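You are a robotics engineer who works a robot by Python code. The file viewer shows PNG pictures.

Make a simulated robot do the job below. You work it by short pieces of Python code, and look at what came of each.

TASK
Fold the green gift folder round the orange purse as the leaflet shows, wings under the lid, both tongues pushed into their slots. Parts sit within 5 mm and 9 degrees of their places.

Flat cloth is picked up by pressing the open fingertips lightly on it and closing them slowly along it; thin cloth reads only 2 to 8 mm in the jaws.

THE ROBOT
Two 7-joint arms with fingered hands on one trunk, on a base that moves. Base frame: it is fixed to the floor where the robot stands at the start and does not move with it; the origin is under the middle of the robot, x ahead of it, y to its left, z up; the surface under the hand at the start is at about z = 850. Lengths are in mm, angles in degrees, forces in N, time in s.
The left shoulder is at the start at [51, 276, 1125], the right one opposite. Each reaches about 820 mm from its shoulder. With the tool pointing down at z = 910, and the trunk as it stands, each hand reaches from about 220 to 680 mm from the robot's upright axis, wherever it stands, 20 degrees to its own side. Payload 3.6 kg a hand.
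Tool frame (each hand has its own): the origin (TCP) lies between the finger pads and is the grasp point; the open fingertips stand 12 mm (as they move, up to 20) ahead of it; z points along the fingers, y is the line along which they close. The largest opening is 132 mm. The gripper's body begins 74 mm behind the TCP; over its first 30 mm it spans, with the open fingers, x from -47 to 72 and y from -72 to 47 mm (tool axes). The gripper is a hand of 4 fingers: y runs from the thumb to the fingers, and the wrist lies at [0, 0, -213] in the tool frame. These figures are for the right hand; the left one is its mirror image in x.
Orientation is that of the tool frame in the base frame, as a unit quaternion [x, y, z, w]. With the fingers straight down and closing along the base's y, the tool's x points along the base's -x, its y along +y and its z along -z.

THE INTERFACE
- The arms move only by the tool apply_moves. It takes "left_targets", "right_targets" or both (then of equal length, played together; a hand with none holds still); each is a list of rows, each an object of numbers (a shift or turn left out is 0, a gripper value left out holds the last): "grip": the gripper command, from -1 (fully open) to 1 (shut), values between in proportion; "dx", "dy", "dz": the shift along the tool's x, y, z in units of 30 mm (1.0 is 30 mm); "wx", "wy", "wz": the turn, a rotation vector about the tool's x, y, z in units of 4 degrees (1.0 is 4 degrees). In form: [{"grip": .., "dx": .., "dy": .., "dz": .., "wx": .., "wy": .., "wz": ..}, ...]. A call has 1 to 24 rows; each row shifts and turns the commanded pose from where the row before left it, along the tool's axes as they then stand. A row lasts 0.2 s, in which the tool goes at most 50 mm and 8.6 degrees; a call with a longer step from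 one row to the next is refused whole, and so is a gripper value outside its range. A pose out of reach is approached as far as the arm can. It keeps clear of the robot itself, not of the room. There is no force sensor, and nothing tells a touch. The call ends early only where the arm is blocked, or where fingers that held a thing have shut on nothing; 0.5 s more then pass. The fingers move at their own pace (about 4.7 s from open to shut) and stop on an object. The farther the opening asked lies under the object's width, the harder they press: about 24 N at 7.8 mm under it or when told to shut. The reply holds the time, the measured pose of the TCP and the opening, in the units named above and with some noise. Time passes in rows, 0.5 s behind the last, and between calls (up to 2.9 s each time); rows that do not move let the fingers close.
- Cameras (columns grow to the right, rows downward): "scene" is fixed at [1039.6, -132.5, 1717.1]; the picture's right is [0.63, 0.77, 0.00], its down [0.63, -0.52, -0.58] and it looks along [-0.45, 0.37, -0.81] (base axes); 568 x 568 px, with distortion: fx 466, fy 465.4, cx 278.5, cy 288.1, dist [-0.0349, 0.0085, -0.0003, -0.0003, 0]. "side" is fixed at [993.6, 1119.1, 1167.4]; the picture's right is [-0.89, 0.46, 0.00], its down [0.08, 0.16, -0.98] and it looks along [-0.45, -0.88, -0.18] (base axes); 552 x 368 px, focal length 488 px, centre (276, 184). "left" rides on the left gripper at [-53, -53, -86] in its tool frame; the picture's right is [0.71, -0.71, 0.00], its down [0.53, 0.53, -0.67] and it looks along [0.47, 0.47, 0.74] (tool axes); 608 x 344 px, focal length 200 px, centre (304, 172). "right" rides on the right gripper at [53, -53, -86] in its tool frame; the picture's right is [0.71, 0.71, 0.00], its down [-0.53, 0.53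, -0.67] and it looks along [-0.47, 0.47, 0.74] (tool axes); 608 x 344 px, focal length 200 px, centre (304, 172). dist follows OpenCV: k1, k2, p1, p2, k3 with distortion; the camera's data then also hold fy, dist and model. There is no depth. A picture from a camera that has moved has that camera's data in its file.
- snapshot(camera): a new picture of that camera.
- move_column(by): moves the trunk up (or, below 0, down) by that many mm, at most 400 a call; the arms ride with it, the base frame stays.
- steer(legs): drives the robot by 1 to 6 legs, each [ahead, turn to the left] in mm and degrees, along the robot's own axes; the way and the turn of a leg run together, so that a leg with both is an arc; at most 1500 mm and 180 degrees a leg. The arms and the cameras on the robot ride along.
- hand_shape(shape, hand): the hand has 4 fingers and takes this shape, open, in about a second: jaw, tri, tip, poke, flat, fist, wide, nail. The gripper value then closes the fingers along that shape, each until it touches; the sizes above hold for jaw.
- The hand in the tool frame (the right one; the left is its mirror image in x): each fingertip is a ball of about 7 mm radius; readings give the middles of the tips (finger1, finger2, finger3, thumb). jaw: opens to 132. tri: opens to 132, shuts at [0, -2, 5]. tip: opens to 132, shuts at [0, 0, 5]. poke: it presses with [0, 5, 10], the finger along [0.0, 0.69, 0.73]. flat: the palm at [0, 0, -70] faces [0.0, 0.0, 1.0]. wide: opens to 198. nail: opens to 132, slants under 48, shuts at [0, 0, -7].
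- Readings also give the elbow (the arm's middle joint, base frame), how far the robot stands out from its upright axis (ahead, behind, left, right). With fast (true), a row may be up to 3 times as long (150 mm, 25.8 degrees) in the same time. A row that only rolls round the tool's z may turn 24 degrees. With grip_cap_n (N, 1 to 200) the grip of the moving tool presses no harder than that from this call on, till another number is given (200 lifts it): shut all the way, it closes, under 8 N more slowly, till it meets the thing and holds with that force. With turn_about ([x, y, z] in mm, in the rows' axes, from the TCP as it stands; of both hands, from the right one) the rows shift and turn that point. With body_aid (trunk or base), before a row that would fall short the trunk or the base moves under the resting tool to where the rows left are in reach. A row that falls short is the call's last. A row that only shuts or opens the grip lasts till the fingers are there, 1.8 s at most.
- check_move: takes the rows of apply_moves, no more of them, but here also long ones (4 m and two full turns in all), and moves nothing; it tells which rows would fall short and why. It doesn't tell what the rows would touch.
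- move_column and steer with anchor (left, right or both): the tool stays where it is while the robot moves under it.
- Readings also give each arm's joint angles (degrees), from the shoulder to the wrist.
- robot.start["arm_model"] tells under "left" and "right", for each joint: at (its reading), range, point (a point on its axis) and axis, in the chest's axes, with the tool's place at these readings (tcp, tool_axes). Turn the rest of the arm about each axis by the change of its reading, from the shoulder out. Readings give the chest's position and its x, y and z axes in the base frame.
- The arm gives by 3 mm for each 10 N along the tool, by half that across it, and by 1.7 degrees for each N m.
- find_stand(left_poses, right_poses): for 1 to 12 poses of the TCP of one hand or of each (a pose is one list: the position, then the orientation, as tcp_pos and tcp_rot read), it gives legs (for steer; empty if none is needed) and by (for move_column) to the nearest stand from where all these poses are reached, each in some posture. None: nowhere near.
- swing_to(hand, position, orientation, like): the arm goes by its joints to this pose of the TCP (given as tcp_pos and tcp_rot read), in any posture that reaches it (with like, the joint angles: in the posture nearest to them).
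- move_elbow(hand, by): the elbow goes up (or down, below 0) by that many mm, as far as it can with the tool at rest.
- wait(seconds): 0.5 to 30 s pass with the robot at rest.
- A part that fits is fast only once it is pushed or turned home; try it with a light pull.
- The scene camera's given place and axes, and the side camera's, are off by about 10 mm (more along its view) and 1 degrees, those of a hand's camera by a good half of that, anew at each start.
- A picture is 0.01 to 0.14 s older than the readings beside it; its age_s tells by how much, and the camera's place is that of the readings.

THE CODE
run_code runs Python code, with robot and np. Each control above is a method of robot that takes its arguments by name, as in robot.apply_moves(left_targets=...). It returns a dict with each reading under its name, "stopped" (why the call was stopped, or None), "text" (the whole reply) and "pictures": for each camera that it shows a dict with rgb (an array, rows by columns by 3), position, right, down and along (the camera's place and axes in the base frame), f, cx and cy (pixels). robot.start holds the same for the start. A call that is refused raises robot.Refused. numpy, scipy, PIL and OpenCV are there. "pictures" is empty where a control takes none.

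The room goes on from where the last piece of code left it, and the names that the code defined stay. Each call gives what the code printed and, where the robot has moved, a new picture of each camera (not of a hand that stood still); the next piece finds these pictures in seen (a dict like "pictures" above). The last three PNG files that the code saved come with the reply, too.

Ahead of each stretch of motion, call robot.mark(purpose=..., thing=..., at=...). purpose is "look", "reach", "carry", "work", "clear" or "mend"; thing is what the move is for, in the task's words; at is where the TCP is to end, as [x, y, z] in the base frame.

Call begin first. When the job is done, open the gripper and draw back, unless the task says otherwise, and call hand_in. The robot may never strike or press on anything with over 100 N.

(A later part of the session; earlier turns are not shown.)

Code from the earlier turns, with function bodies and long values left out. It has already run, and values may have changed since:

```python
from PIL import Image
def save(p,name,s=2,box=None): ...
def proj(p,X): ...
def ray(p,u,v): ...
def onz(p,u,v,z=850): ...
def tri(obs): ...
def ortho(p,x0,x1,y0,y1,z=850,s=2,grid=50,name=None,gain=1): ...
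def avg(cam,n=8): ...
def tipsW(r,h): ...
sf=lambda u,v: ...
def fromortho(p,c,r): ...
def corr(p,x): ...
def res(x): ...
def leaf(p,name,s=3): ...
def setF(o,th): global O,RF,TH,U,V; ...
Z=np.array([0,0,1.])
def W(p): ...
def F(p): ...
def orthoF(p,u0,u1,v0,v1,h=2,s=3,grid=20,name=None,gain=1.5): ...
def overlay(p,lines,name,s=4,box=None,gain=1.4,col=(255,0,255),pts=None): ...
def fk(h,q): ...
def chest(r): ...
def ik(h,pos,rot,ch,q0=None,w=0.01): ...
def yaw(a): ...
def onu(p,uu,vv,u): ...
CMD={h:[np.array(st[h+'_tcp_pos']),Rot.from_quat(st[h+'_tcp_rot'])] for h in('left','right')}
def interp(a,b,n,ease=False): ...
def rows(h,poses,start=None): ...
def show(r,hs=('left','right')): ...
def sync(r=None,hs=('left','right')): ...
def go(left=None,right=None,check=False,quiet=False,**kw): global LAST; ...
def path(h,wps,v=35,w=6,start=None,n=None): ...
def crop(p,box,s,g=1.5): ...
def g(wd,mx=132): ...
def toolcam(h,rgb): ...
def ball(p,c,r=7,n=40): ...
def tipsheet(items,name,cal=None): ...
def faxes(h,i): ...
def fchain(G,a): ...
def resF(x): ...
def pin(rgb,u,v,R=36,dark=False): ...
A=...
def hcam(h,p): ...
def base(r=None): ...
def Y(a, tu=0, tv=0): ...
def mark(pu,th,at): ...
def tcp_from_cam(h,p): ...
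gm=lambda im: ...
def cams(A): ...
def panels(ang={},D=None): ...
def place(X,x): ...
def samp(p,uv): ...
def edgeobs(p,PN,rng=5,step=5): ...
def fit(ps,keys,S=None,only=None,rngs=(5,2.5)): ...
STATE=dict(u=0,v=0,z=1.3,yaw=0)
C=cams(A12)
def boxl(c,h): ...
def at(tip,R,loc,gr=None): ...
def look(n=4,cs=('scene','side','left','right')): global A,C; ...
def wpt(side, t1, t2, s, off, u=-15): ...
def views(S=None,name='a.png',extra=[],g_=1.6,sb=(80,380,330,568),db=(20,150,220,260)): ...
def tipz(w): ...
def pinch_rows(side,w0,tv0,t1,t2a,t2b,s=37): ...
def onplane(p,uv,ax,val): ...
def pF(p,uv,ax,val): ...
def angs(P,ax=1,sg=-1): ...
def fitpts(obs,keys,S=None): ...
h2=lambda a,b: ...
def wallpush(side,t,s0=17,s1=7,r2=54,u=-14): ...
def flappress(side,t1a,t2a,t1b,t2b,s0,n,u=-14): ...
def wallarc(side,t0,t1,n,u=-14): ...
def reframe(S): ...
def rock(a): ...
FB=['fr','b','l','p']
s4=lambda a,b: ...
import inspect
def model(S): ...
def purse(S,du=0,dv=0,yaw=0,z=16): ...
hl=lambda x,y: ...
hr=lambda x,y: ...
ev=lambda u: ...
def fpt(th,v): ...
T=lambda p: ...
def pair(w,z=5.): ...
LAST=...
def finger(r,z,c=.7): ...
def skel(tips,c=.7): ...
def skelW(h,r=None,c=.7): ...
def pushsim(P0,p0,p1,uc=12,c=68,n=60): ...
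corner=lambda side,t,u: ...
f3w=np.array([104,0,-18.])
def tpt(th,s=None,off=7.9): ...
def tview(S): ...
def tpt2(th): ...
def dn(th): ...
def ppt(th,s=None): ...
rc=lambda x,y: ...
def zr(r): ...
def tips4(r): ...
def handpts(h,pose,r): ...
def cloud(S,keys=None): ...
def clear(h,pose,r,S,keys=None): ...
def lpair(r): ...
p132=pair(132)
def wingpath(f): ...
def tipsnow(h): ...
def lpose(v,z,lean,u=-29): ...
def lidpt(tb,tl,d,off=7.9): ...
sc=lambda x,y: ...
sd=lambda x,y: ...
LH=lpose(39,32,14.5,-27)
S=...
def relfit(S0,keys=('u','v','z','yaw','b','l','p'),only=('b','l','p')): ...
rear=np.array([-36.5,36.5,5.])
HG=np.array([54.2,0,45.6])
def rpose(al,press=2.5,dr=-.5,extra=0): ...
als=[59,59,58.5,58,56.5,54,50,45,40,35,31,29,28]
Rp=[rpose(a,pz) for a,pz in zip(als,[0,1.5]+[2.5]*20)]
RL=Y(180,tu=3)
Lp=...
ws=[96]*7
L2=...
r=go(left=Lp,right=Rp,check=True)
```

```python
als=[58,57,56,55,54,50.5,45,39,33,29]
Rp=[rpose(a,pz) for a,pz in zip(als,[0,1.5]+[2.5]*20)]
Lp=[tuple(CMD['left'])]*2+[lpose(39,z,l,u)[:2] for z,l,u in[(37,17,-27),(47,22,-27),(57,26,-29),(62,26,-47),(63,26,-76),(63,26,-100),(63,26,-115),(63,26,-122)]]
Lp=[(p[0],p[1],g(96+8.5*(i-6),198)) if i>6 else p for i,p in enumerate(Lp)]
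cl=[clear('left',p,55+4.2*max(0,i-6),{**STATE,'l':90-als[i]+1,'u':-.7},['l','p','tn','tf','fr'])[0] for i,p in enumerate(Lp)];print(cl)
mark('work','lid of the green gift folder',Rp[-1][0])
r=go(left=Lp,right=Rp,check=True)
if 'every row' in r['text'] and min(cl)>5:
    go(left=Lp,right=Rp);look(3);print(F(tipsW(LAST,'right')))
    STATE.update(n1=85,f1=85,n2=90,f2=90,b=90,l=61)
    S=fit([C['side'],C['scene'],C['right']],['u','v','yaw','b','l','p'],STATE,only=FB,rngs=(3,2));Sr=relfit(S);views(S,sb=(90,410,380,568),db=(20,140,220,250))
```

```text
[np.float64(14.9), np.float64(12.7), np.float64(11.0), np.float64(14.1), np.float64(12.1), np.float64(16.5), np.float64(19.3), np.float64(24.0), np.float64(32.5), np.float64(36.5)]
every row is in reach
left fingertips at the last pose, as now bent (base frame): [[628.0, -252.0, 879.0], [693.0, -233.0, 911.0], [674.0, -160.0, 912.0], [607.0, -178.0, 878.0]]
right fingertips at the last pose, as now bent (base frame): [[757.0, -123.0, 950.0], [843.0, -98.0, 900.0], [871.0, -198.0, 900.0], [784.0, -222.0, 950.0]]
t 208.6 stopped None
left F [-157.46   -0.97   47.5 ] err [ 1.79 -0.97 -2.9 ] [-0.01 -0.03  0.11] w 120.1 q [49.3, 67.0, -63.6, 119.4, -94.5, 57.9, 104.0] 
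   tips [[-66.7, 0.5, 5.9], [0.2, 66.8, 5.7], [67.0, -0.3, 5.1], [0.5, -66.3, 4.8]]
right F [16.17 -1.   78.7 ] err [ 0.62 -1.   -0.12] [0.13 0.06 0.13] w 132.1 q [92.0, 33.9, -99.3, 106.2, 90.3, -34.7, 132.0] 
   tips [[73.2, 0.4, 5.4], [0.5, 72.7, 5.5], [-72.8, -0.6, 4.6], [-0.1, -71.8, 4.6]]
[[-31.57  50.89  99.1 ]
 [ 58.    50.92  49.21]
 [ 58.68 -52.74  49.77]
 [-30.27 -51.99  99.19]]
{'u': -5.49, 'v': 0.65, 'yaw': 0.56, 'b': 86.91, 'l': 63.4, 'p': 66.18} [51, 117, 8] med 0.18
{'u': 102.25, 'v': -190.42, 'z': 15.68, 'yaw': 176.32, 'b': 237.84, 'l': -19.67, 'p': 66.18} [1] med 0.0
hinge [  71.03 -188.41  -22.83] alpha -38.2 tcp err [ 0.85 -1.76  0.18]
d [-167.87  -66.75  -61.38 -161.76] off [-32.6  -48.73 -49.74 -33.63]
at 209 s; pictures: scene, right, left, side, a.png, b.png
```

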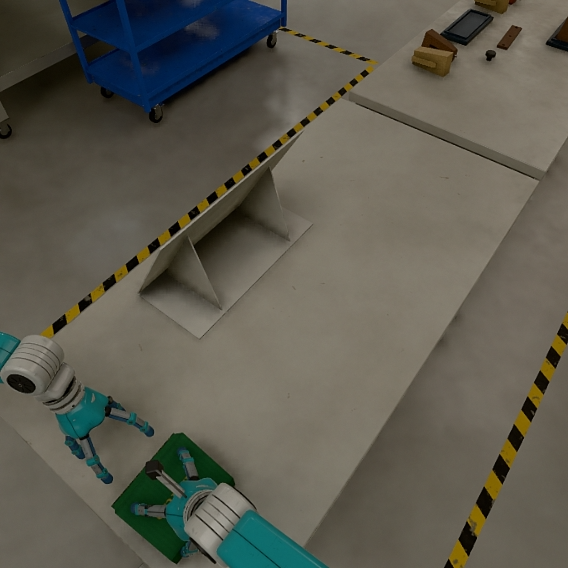

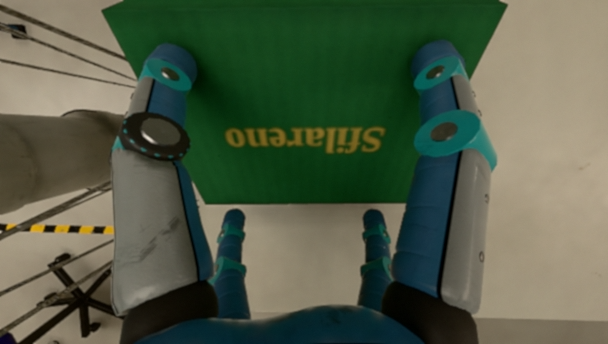

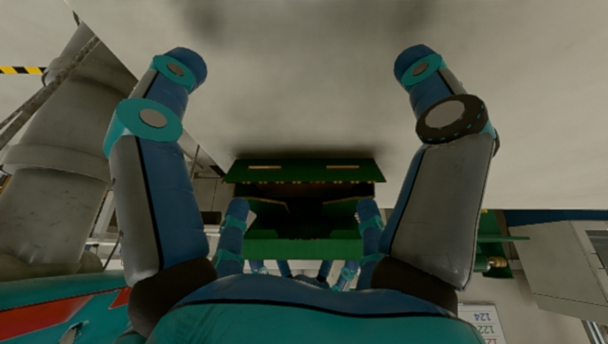

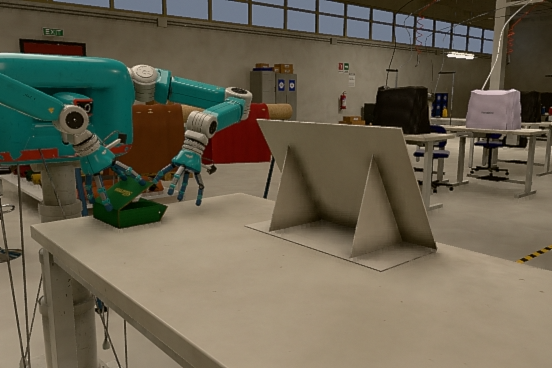

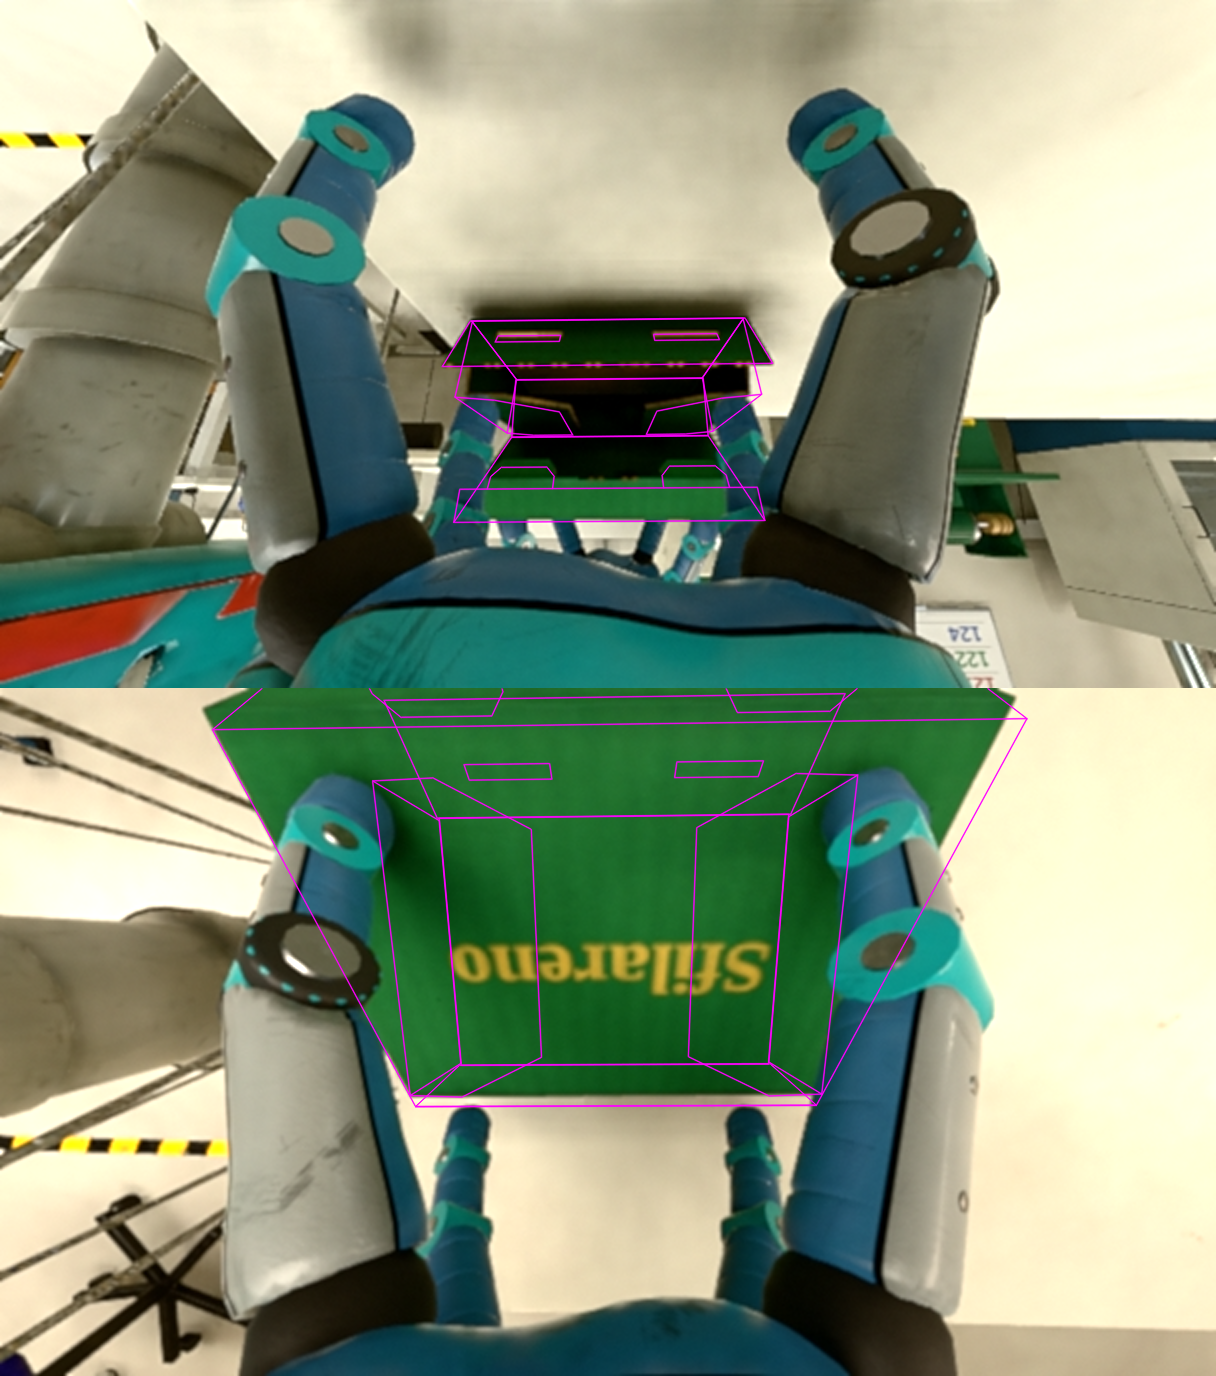

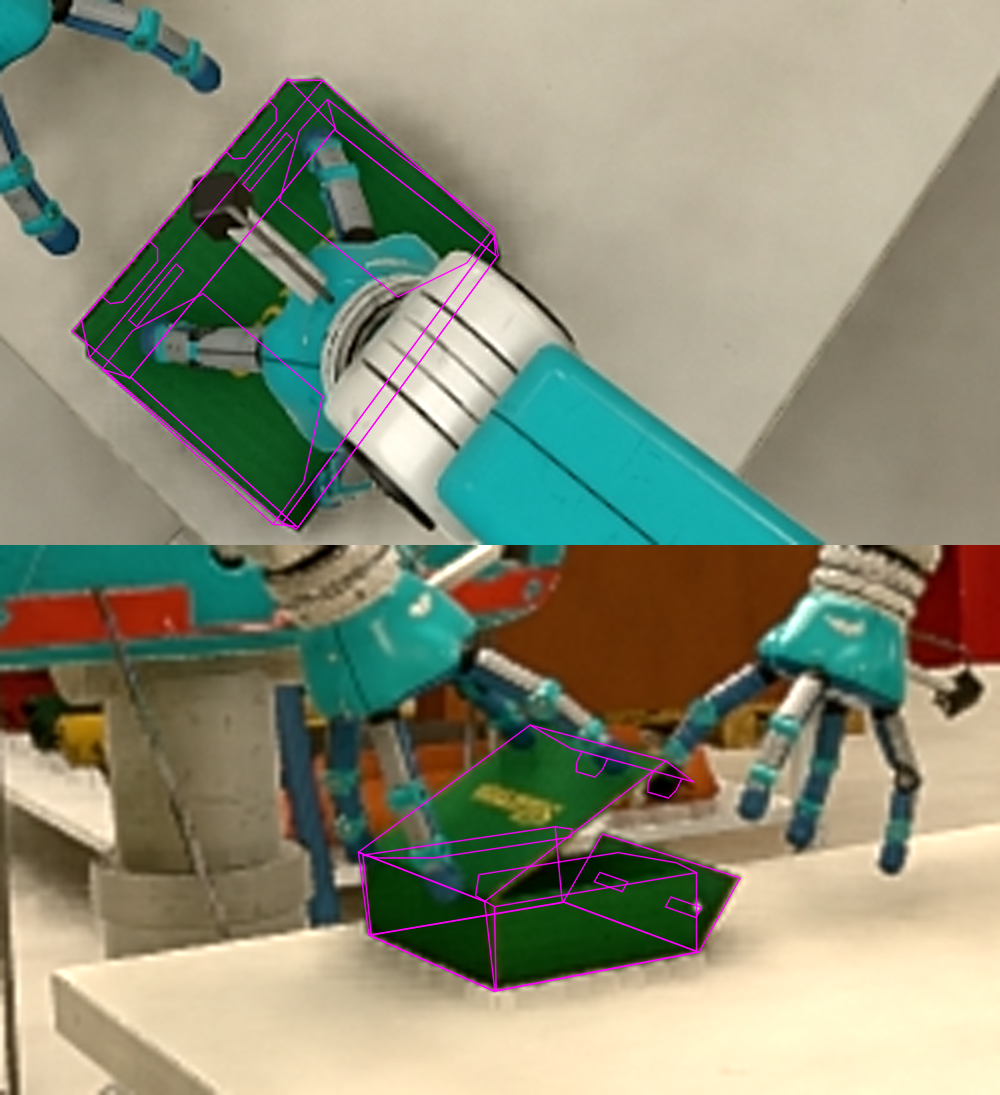

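```python
def relrep(Sr):
    p,R=tcp_from_cam('right',A['right'])
    T_=F(p+R.apply(np.array(LAST['right_fingertips'])));L=F(model(Sr)['l']);h=(L[0]+L[3])/2;e=(L[1]+L[2])/2-h;e/=np.linalg.norm(e);n=np.array([e[2],0,-e[0]])
    print('hinge',h,'alpha',round(180-Sr['b']-Sr['l'],1),'tcp err',RF.inv().apply(p-CMD['right'][0]));print('d',(T_-h)@e,'off',(T_-h)@n)
Sr=fitpts([('right','l',1,hr(203,709)),('right','l',2,hr(1016,699)),('right','l',0,hr(410,1096))],['u','v','z','yaw','l'],{**S,'b':89,'p':74})
relrep(Sr)
Sr=fit([C['right']],['u','v','z','yaw','l'],Sr,only=['l'],rngs=(2.5,2));relrep(Sr)
Sl=fit([C['left']],['u','v','z','yaw','fr','p','l'],{**S,'p':74,'n1':90,'f1':90},only=['fr','p'],rngs=(3,2))
Ss=fit([C['side'],C['scene']],['u','v','b','l','pit'],{**S,'p':74,'pc':-55.5,'pb':0,'n1':90,'f1':90},only=FB+['f1'],rngs=(2.5,2))
box=(205,140,405,290)
Image.fromarray(np.vstack([crop(C['left'],box,5,2.6),overlay(C['left'],list(model(Sl).values()),None,5,box,2.6)])).save('a.png')
Image.fromarray(np.vstack([crop(C['side'],(80,165,180,235),10,2.2),overlay(C['side'],list(model(Ss).values()),None,10,(80,165,180,235),2.2)])).save('b.png')
```

```text
{'u': -7.6, 'v': -1.3, 'z': 0.0, 'yaw': 0.5, 'l': 61.3} res [-0.  -0.1 -0.   0.   0.1  0.1]
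hinge [48.74 -0.85 45.53] alpha 29.7 tcp err [ 0.85 -1.76  0.18]
d [95.88 -6.64 -6.22 95.53] off [7.11 8.04 9.02 7.99]
{'u': -7.48, 'v': -1.05, 'z': 0.23, 'yaw': 0.75, 'l': 61.34} [40] med 0.08
hinge [48.81 -0.31 45.73] alpha 29.7 tcp err [ 0.85 -1.76  0.18]
d [95.62 -6.9  -6.02 95.72] off [6.95 7.83 8.81 7.83]
{'u': -8.26, 'v': 1.5, 'z': 2.54, 'yaw': 1.83, 'fr': 55.1, 'p': 74.0, 'l': 63.4} [12] med 0.05
{'u': -5.25, 'v': 0.72, 'b': 90.3, 'l': 58.97, 'pit': -0.27} [75, 126] med 0.19
at 209 s; pictures: a.png, b.png
```

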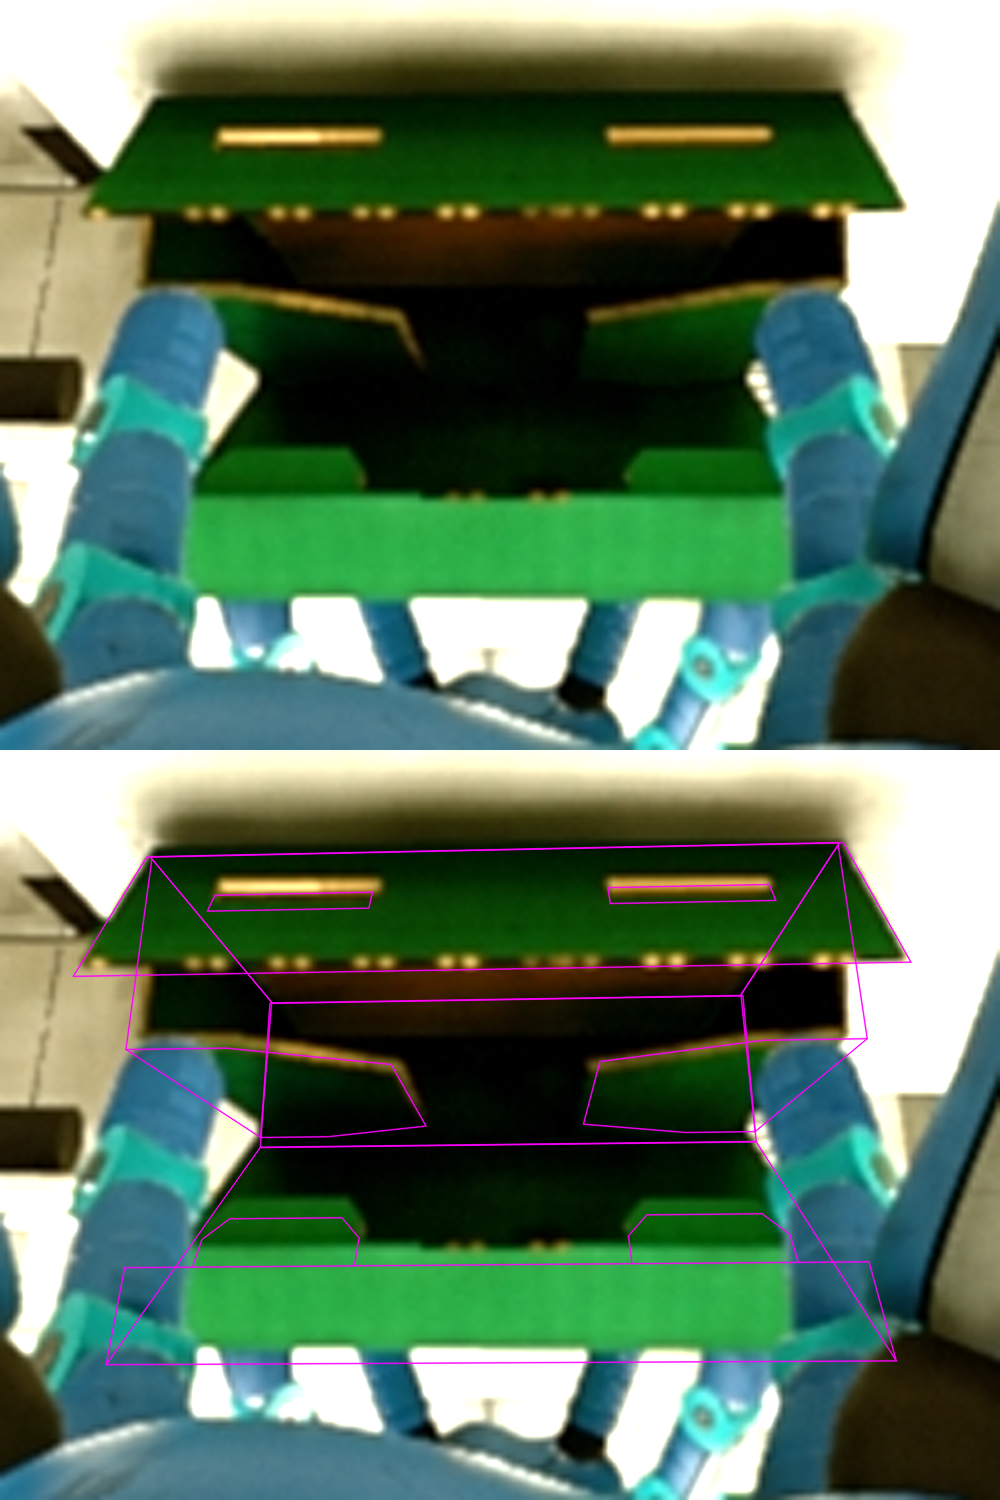

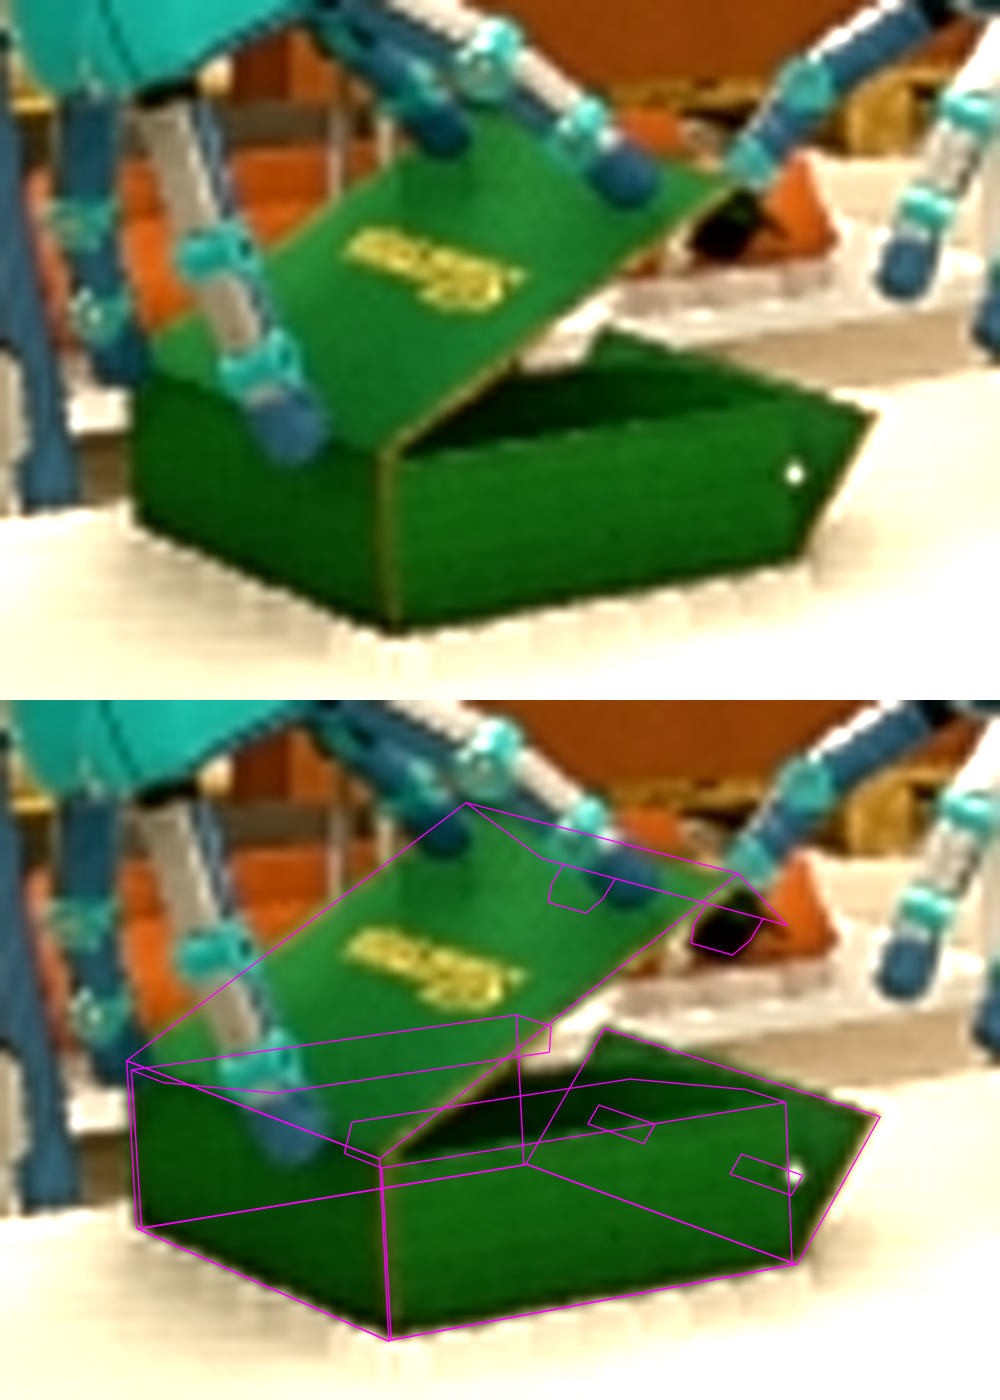

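```python
lc=lambda x,y:np.array([205+x/5,140+y/5])
Sl=fitpts([('left','fr',0,lc(157,99)),('left','fr',3,lc(843,94)),('left','fr',1,lc(83,213)),('left','fr',2,lc(908,209)),('left','n1',1,lc(146,284)),('left','f1',1,lc(843,284))],['u','v','z','yaw','fr','n1','f1'],{**S,'n1':90,'f1':90})
reframe({'u':-6.8,'v':.3,'yaw':.5});STATE.update(n1=91,f1=91,n2=87,f2=87,b=90,l=60,p=75)
HG=np.array([54.8,0,45.6])
def rpose(al,be=22,dz=0,du=0):
    off=7.5*np.sin(np.radians(al+be));lam=al+np.degrees(np.arcsin((7.4-off)/103.2))
    return at(HG+7.5*dn(be)[0]+[du,0,dz],Y(-45,tu=lam),rear)[:2]
Rp=interp(CMD['right'],rpose(25),5)
RL=Y(198,tu=1)
L2=path('left',[(W([-190,-15,40]),Y(212,tu=-12)),at([-100,-2,38],Y(200,tu=-2),f3w),at([-92,0,18],RL,f3w),at([-80,0,10.5],RL,f3w)],n=13,v=10)
Lp=[(p[0],p[1],g(min(198,121.5+9*(i+1)),198)) for i,p in enumerate(L2)]
for i,p in enumerate(Lp): print(clear('left',p,min(104,7+(121.5+9*(i+1))/2),{**STATE,'l':65}),clear('left',p,min(104,7+(121.5+8*(i-1))/2),STATE,['fr'])[-1])
Lq=[at([u,0,10],RL,f3w)[:2] for u in(-75,-71,-68,-65.5,-63.5,-62,-61)]
r=go(left=Lp+Lq,right=Rp+[Rp[-1]]*11+[rpose(a) for a in(18,12,6,0)],check=True)
```

```text
{'u': -5.6, 'v': 0.9, 'z': 0.2, 'yaw': -0.0, 'fr': 54.9, 'n1': 93.5, 'f1': 95.4} res [-0.7 -0.3 -0.6 -0.2  0.6  0.1  0.4 -0.2  0.1  0.8  0.  -0.2]
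(np.float64(33.5), 'f0.2', 'fr', 'tab', np.float64(17.2)) 19.7
(np.float64(34.9), 'f0.2', 'fr', 'tab', np.float64(16.6)) 18.8
(np.float64(37.2), 'f0.2', 'fr', 'tab', np.float64(17.8)) 17.5
(np.float64(37.8), 'f0.2', 'fr', 'tab', np.float64(19.2)) 15.9
(np.float64(35.7), 'f0.2', 'fr', 'tab', np.float64(21.1)) 16.3
(np.float64(30.3), 'f0.2', 'fr', 'tab', np.float64(23.4)) 16.8
(np.float64(23.4), 'f0.2', 'fr', 'tab', np.float64(24.6)) 16.0
(np.float64(15.6), 'f0.2', 'fr', 'tab', np.float64(25.9)) 14.8
(np.float64(10.6), 'f0.2', 'fr', 'tab', np.float64(22.7)) 14.2
(np.float64(10.8), 'f0.2', 'fr', 'tab', np.float64(17.1)) 12.3
(np.float64(12.0), 'f0.2', 'fr', 'tab', np.float64(9.4)) 9.1
(np.float64(9.9), 'f0.2', 'fr', 'tab', np.float64(5.4)) 5.4
(np.float64(6.7), 'f0.2', 'fr', 'tab', np.float64(2.9)) 2.9
every row is in reach
left fingertips at the last pose, as now bent (base frame): [[595.0, -279.0, 838.0], [688.0, -297.0, 836.0], [706.0, -204.0, 837.0], [613.0, -186.0, 838.0]]
right fingertips at the last pose, as now bent (base frame): [[740.0, -127.0, 904.0], [839.0, -99.0, 899.0], [868.0, -198.0, 899.0], [770.0, -226.0, 904.0]]
at 209 s; pictures: scene, side
```

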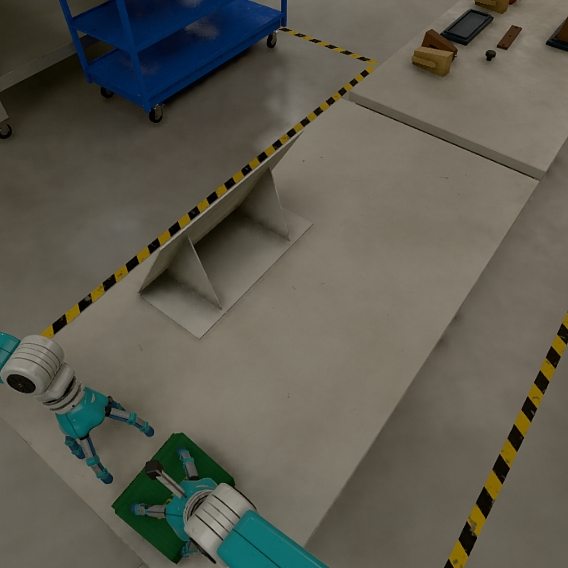

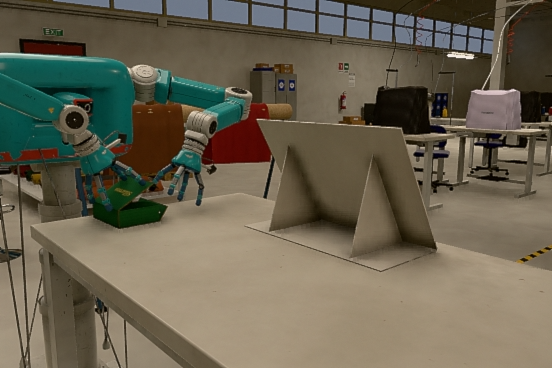

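```python
mark('reach','front wall of the green gift folder',Lp[-1][0])
go(left=Lp,right=Rp)
f3=np.array(LAST['left_fingertips'][2]);f3[1]=0
if not LAST['stopped'] and f3[0]>100:
    Lq=[at([u,0,10],RL,f3)[:2] for u in(-75,-71,-68,-65.5,-63.5,-62,-61)]
    mark('work','front wall of the green gift folder',Lq[-1][0])
    go(left=Lq)
look(3);print(F(tipsW(LAST,'left')));STATE.update(fr=90,l=65);views(STATE,sb=(90,410,380,568),db=(60,150,220,250))
```

```text
t 211.4 stopped None
left F [-176.37  -33.01   -7.3 ] err [ 2.84 -0.88 -1.53] [ 0.21  0.15 -0.18] w 195.9 q [55.2, 56.8, -76.7, 122.1, -115.2, 79.5, 98.0] 
   tips [[-103.4, 0.0, -17.4], [-0.4, 104.4, -17.5], [104.0, -1.2, -18.6], [1.0, -105.4, -19.5]]
right F [18.08  0.02 77.3 ] err [0.5  0.02 1.72] [-0.1  -0.11  0.01] w 131.8 q [93.3, 31.3, -99.4, 104.1, 91.8, -37.7, 131.9] 
   tips [[73.2, 0.4, 5.4], [0.5, 72.7, 5.5], [-72.8, -0.6, 4.6], [0.3, -72.9, 4.9]]
t 213.3 stopped None
left F [-160.31  -31.83   -8.8 ] err [-0.09  0.3  -1.93] [0.1  0.03 0.19] w 196.2 q [55.8, 53.7, -76.7, 121.0, -115.5, 80.8, 100.0] 
   tips [[-103.4, 0.0, -17.4], [-0.4, 104.4, -17.5], [102.5, -0.3, -16.4], [1.0, -105.4, -19.5]]
[[-258.21  -64.14   10.32]
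 [-127.79 -131.17    7.95]
 [ -62.74    0.42    5.9 ]
 [-191.9    68.58   11.44]]
at 214 s; pictures: scene, right, left, side, a.png, b.png
```

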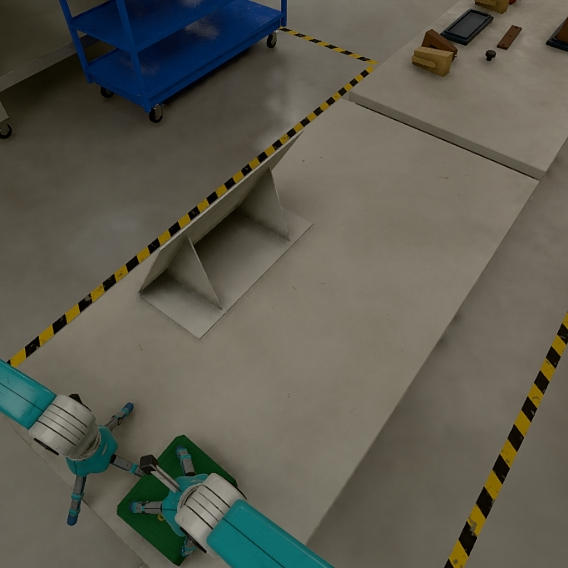

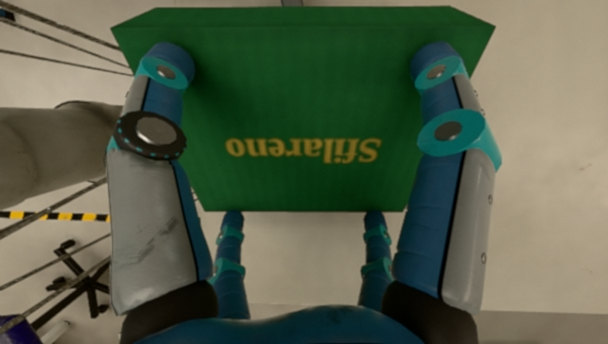

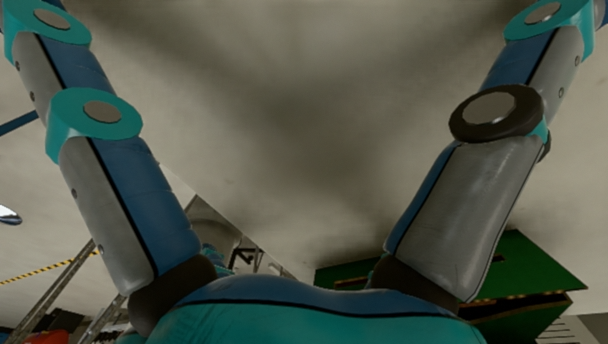

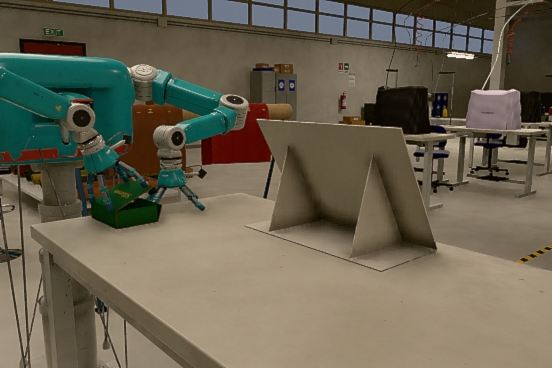

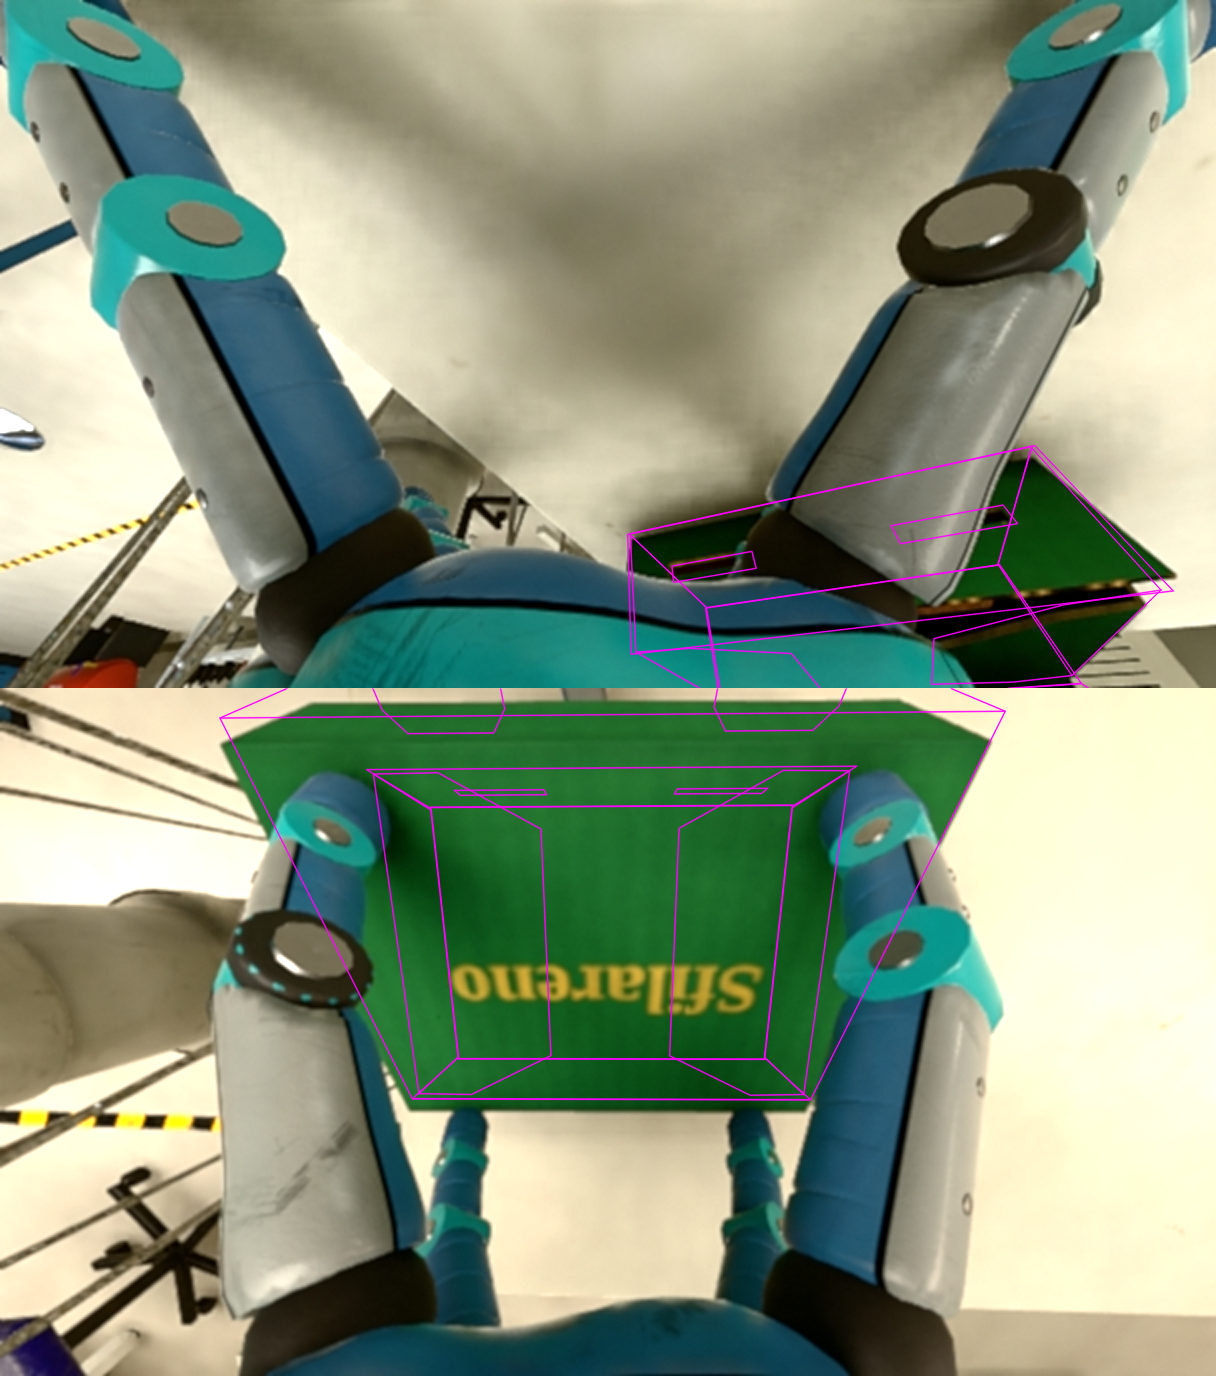

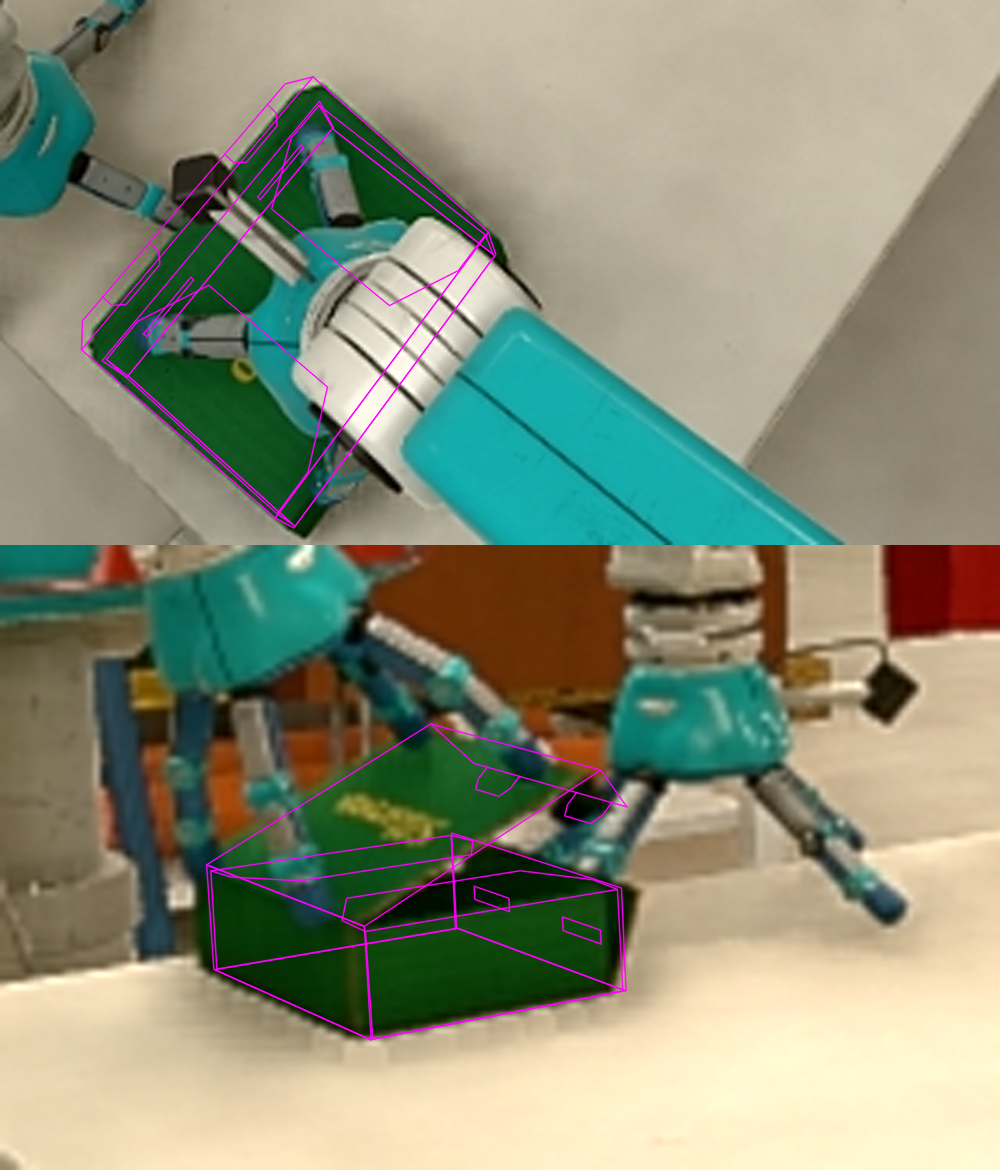

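```python
show(LAST);print(F(tipsnow('right')))
Sr=fitpts([('right','l',1,hr(222,744)),('right','l',2,hr(991,741)),('right','l',0,hr(410,1109)),('right','l',3,hr(808,1110)),('right','p',1,hr(310,704)),('right','p',2,hr(903,701))],['u','v','z','yaw','l','p'],STATE)
Sr=fit([C['right']],['u','v','z','yaw','l','p'],Sr,only=['l','p'],rngs=(2.5,2));relrep(Sr)
Sl=fitpts([('left','fr',0,hl(631,537)),('left','fr',3,hl(1034,458)),('left','fr',2,hl(1176,576)),('left','f1',1,hl(1143,604))],['u','v','z','fr','f1'],STATE)
Ss=fit([C['side'],C['scene']],['u','v','b','l','fr','pit'],{**STATE,'u':5,'fr':77,'pc':-55.5,'pb':0},only=FB+['f1'],rngs=(2.5,2))
Image.fromarray(np.vstack([crop(C['side'],(80,165,180,235),10,2.2),overlay(C['side'],list(model(Ss).values())+skelW('right')+skelW('left'),None,10,(80,165,180,235),2.2)])).save('b.png')
```

```text
t 213.3 stopped None
left F [-160.31  -31.83   -8.8 ] err [-0.09  0.3  -1.93] [0.1  0.03 0.19] w 196.2 q [55.8, 53.7, -76.7, 121.0, -115.5, 80.8, 100.0] 
   tips [[-103.4, 0.0, -17.4], [-0.4, 104.4, -17.5], [102.5, -0.3, -16.4], [1.0, -105.4, -19.5]]
right F [19.2 -0.1 77.8] err [ 1.61 -0.1   2.22] [-0.04 -0.42 -0.12] w 132.0 q [93.4, 31.4, -99.5, 104.1, 91.9, -38.0, 132.0] 
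   tips [[73.2, 0.4, 5.4], [0.2, 74.1, 4.7], [-73.3, -0.2, 5.4], [0.3, -73.1, 5.2]]
[[-30.64  51.08  95.  ]
 [ 63.32  51.99  49.  ]
 [ 63.37 -52.13  49.  ]
 [-30.31 -52.08  95.  ]]
{'u': 4.7, 'v': -1.2, 'z': 0.8, 'yaw': -0.1, 'l': 64.9, 'p': 76.0} res [-0.8  0.7  1.1  0.2  0.3  0.2 -1.4  0.6  1.7 -0.6 -1.4 -0.9]
{'u': 4.94, 'v': -1.33, 'z': 1.7, 'yaw': -0.15, 'l': 65.32, 'p': 75.84} [41] med 0.07
hinge [60.44 -1.47 47.2 ] alpha 24.7 tcp err [ 1.95 -0.95  2.77]
d [101.76  -1.97  -1.44 102.13] off [6.63 5.63 5.01 6.91]
{'u': 5.2, 'v': -0.7, 'z': 2.0, 'fr': 72.3, 'f1': 94.2} res [ 0.2  2.3 -0.7 -0.6  0.4  0.  -0.  -0.9]
{'u': 5.51, 'v': 0.04, 'b': 88.26, 'l': 67.07, 'fr': 70.17, 'pit': -0.06} [75, 81] med 0.16
at 214 s; pictures: scene, side, b.png
```

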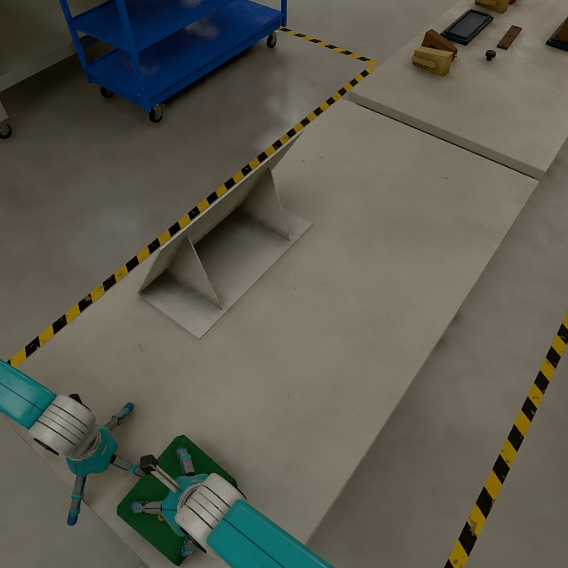

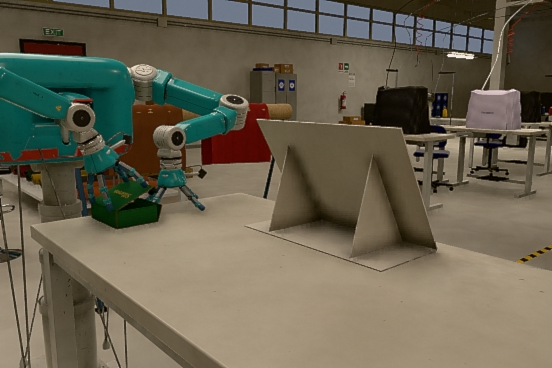

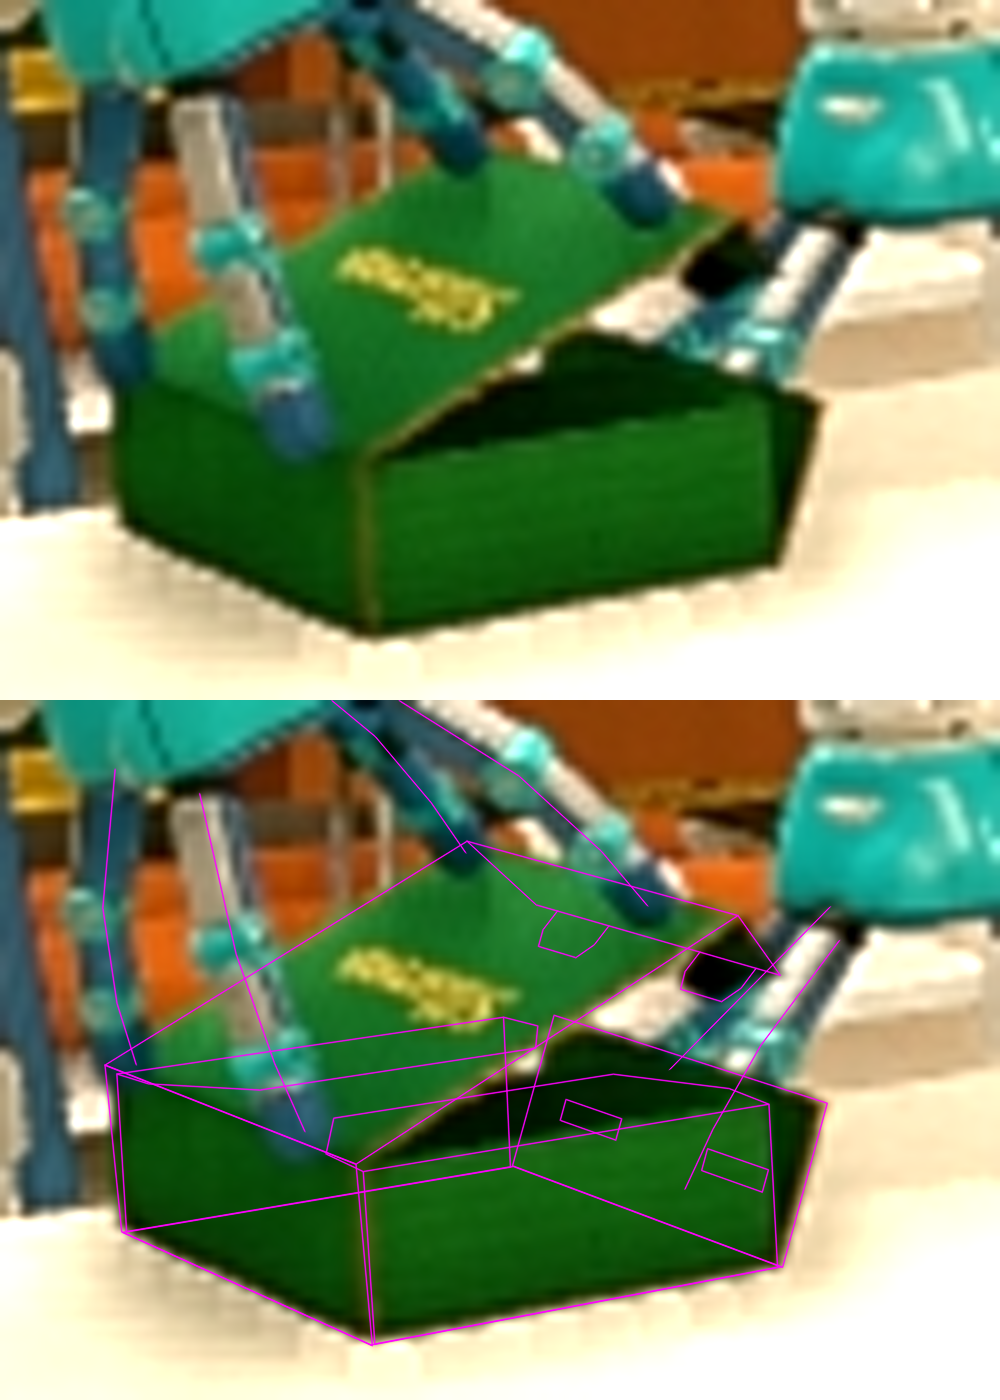

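```python
reframe({'u':5.2,'v':-.3,'yaw':0})
HG=np.array([55.,0,45.6])
def rpose(al,zb=37,du=0):
    a=np.radians(al);n=np.array([np.sin(a),0,np.cos(a)]);B=np.array([62.4+du,0,zb]);off=(B-HG)@n
    return at(B,Y(-45,tu=al+np.degrees(np.arcsin((7.0-off)/103.2))),rear)[:2]
print(F(CMD['right'][0]+CMD['right'][1].apply(rear)))
Rp=[rpose(25,48,-2.2),rpose(25,45,.3),rpose(24.5,41,.5),rpose(24,37,0)]+[rpose(a) for a in(23,22,21,20,19.5,19)]
f3=np.array([103.,0,-17.])
Lp=[at([u,0,z],RL,f3)[:2] for u,z in[(-70,10),(-74,12),(-75,14),(-73,14),(-70,14.6),(-67,15.3),(-64.5,15.8),(-62.5,16),(-61,16),(-60,16)]]
mark('work','front wall of the green gift folder',Lp[-1][0])
r=go(left=Lp,right=Rp,check=True)
def meas(S0):
    global Sr,Sl,Ss
    Sr=fit([C['right']],['u','v','z','yaw','l','p'],S0,only=['l','p'],rngs=(5,2.5,2));relrep(Sr)
    Ss=fit([C['side'],C['scene']],['u','v','b','l','fr','pit'],{**S0,'pc':-55.5,'pb':0},only=FB+['f1'],rngs=(2.5,2))
    L=list(model(Ss).values())
    Image.fromarray(np.vstack([crop(C['side'],(80,175,180,235),10,2.2),overlay(C['side'],L,None,10,(80,175,180,235),2.2)])).save('b.png')
    Image.fromarray(np.vstack([crop(C['left'],(300,200,608,344),4,2.4),overlay(C['left'],L,None,4,(300,200,608,344),2.4)])).save('a.png')
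    print(F(tipsW(LAST,'left'))[2])
if 'every row' in r['text']:
    go(left=Lp,right=Rp);look(4);STATE.update(l=71,fr=89,p=76);meas(STATE)
```

```text
[56.55  0.3  48.41]
every row is in reach
left fingertips at the last pose, as now bent (base frame): [[572.0, -297.0, 870.0], [716.0, -325.0, 867.0], [744.0, -181.0, 866.0], [599.0, -152.0, 870.0]]
right fingertips at the last pose, as now bent (base frame): [[756.0, -123.0, 934.0], [846.0, -96.0, 888.0], [875.0, -197.0, 888.0], [785.0, -222.0, 933.0]]
t 216.3 stopped None
left F [-159.16  -31.91   -1.2 ] err [-0.92 -0.08 -1.91] [-0.02  0.38  0.55] w 196.3 q [57.4, 53.0, -77.2, 121.3, -114.4, 81.3, 101.5] 
   tips [[-103.4, 0.0, -17.4], [-0.4, 104.4, -17.5], [104.2, 0.5, -18.0], [1.0, -105.4, -19.5]]
right F [21.21  0.3  64.8 ] err [2.97 0.3  0.62] [-0.06 -0.28 -0.  ] w 131.5 q [91.8, 31.7, -100.2, 103.9, 90.5, -37.2, 131.3] 
   tips [[73.2, 0.4, 5.4], [0.2, 74.1, 4.7], [-74.6, 0.4, 4.0], [0.3, -73.1, 5.2]]
{'u': -107.86, 'v': 0.14, 'z': 39.06, 'yaw': 0.09, 'l': 71.45, 'p': 76.0} [0] med nan
hinge [-52.36   0.23  84.56] alpha 18.5 tcp err [4.13 0.24 0.83]
d [ -25.4  -128.42 -129.1   -24.83] off [ 6.19 -5.99 -5.22  6.61]
{'u': 3.7, 'v': 1.4, 'b': 94.44, 'l': 63.81, 'fr': 92.49, 'pit': 0.34} [76, 70] med 0.15
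[-59.81   0.77  14.4 ]
at 216 s; pictures: scene, right, left, side, b.png, a.png
```

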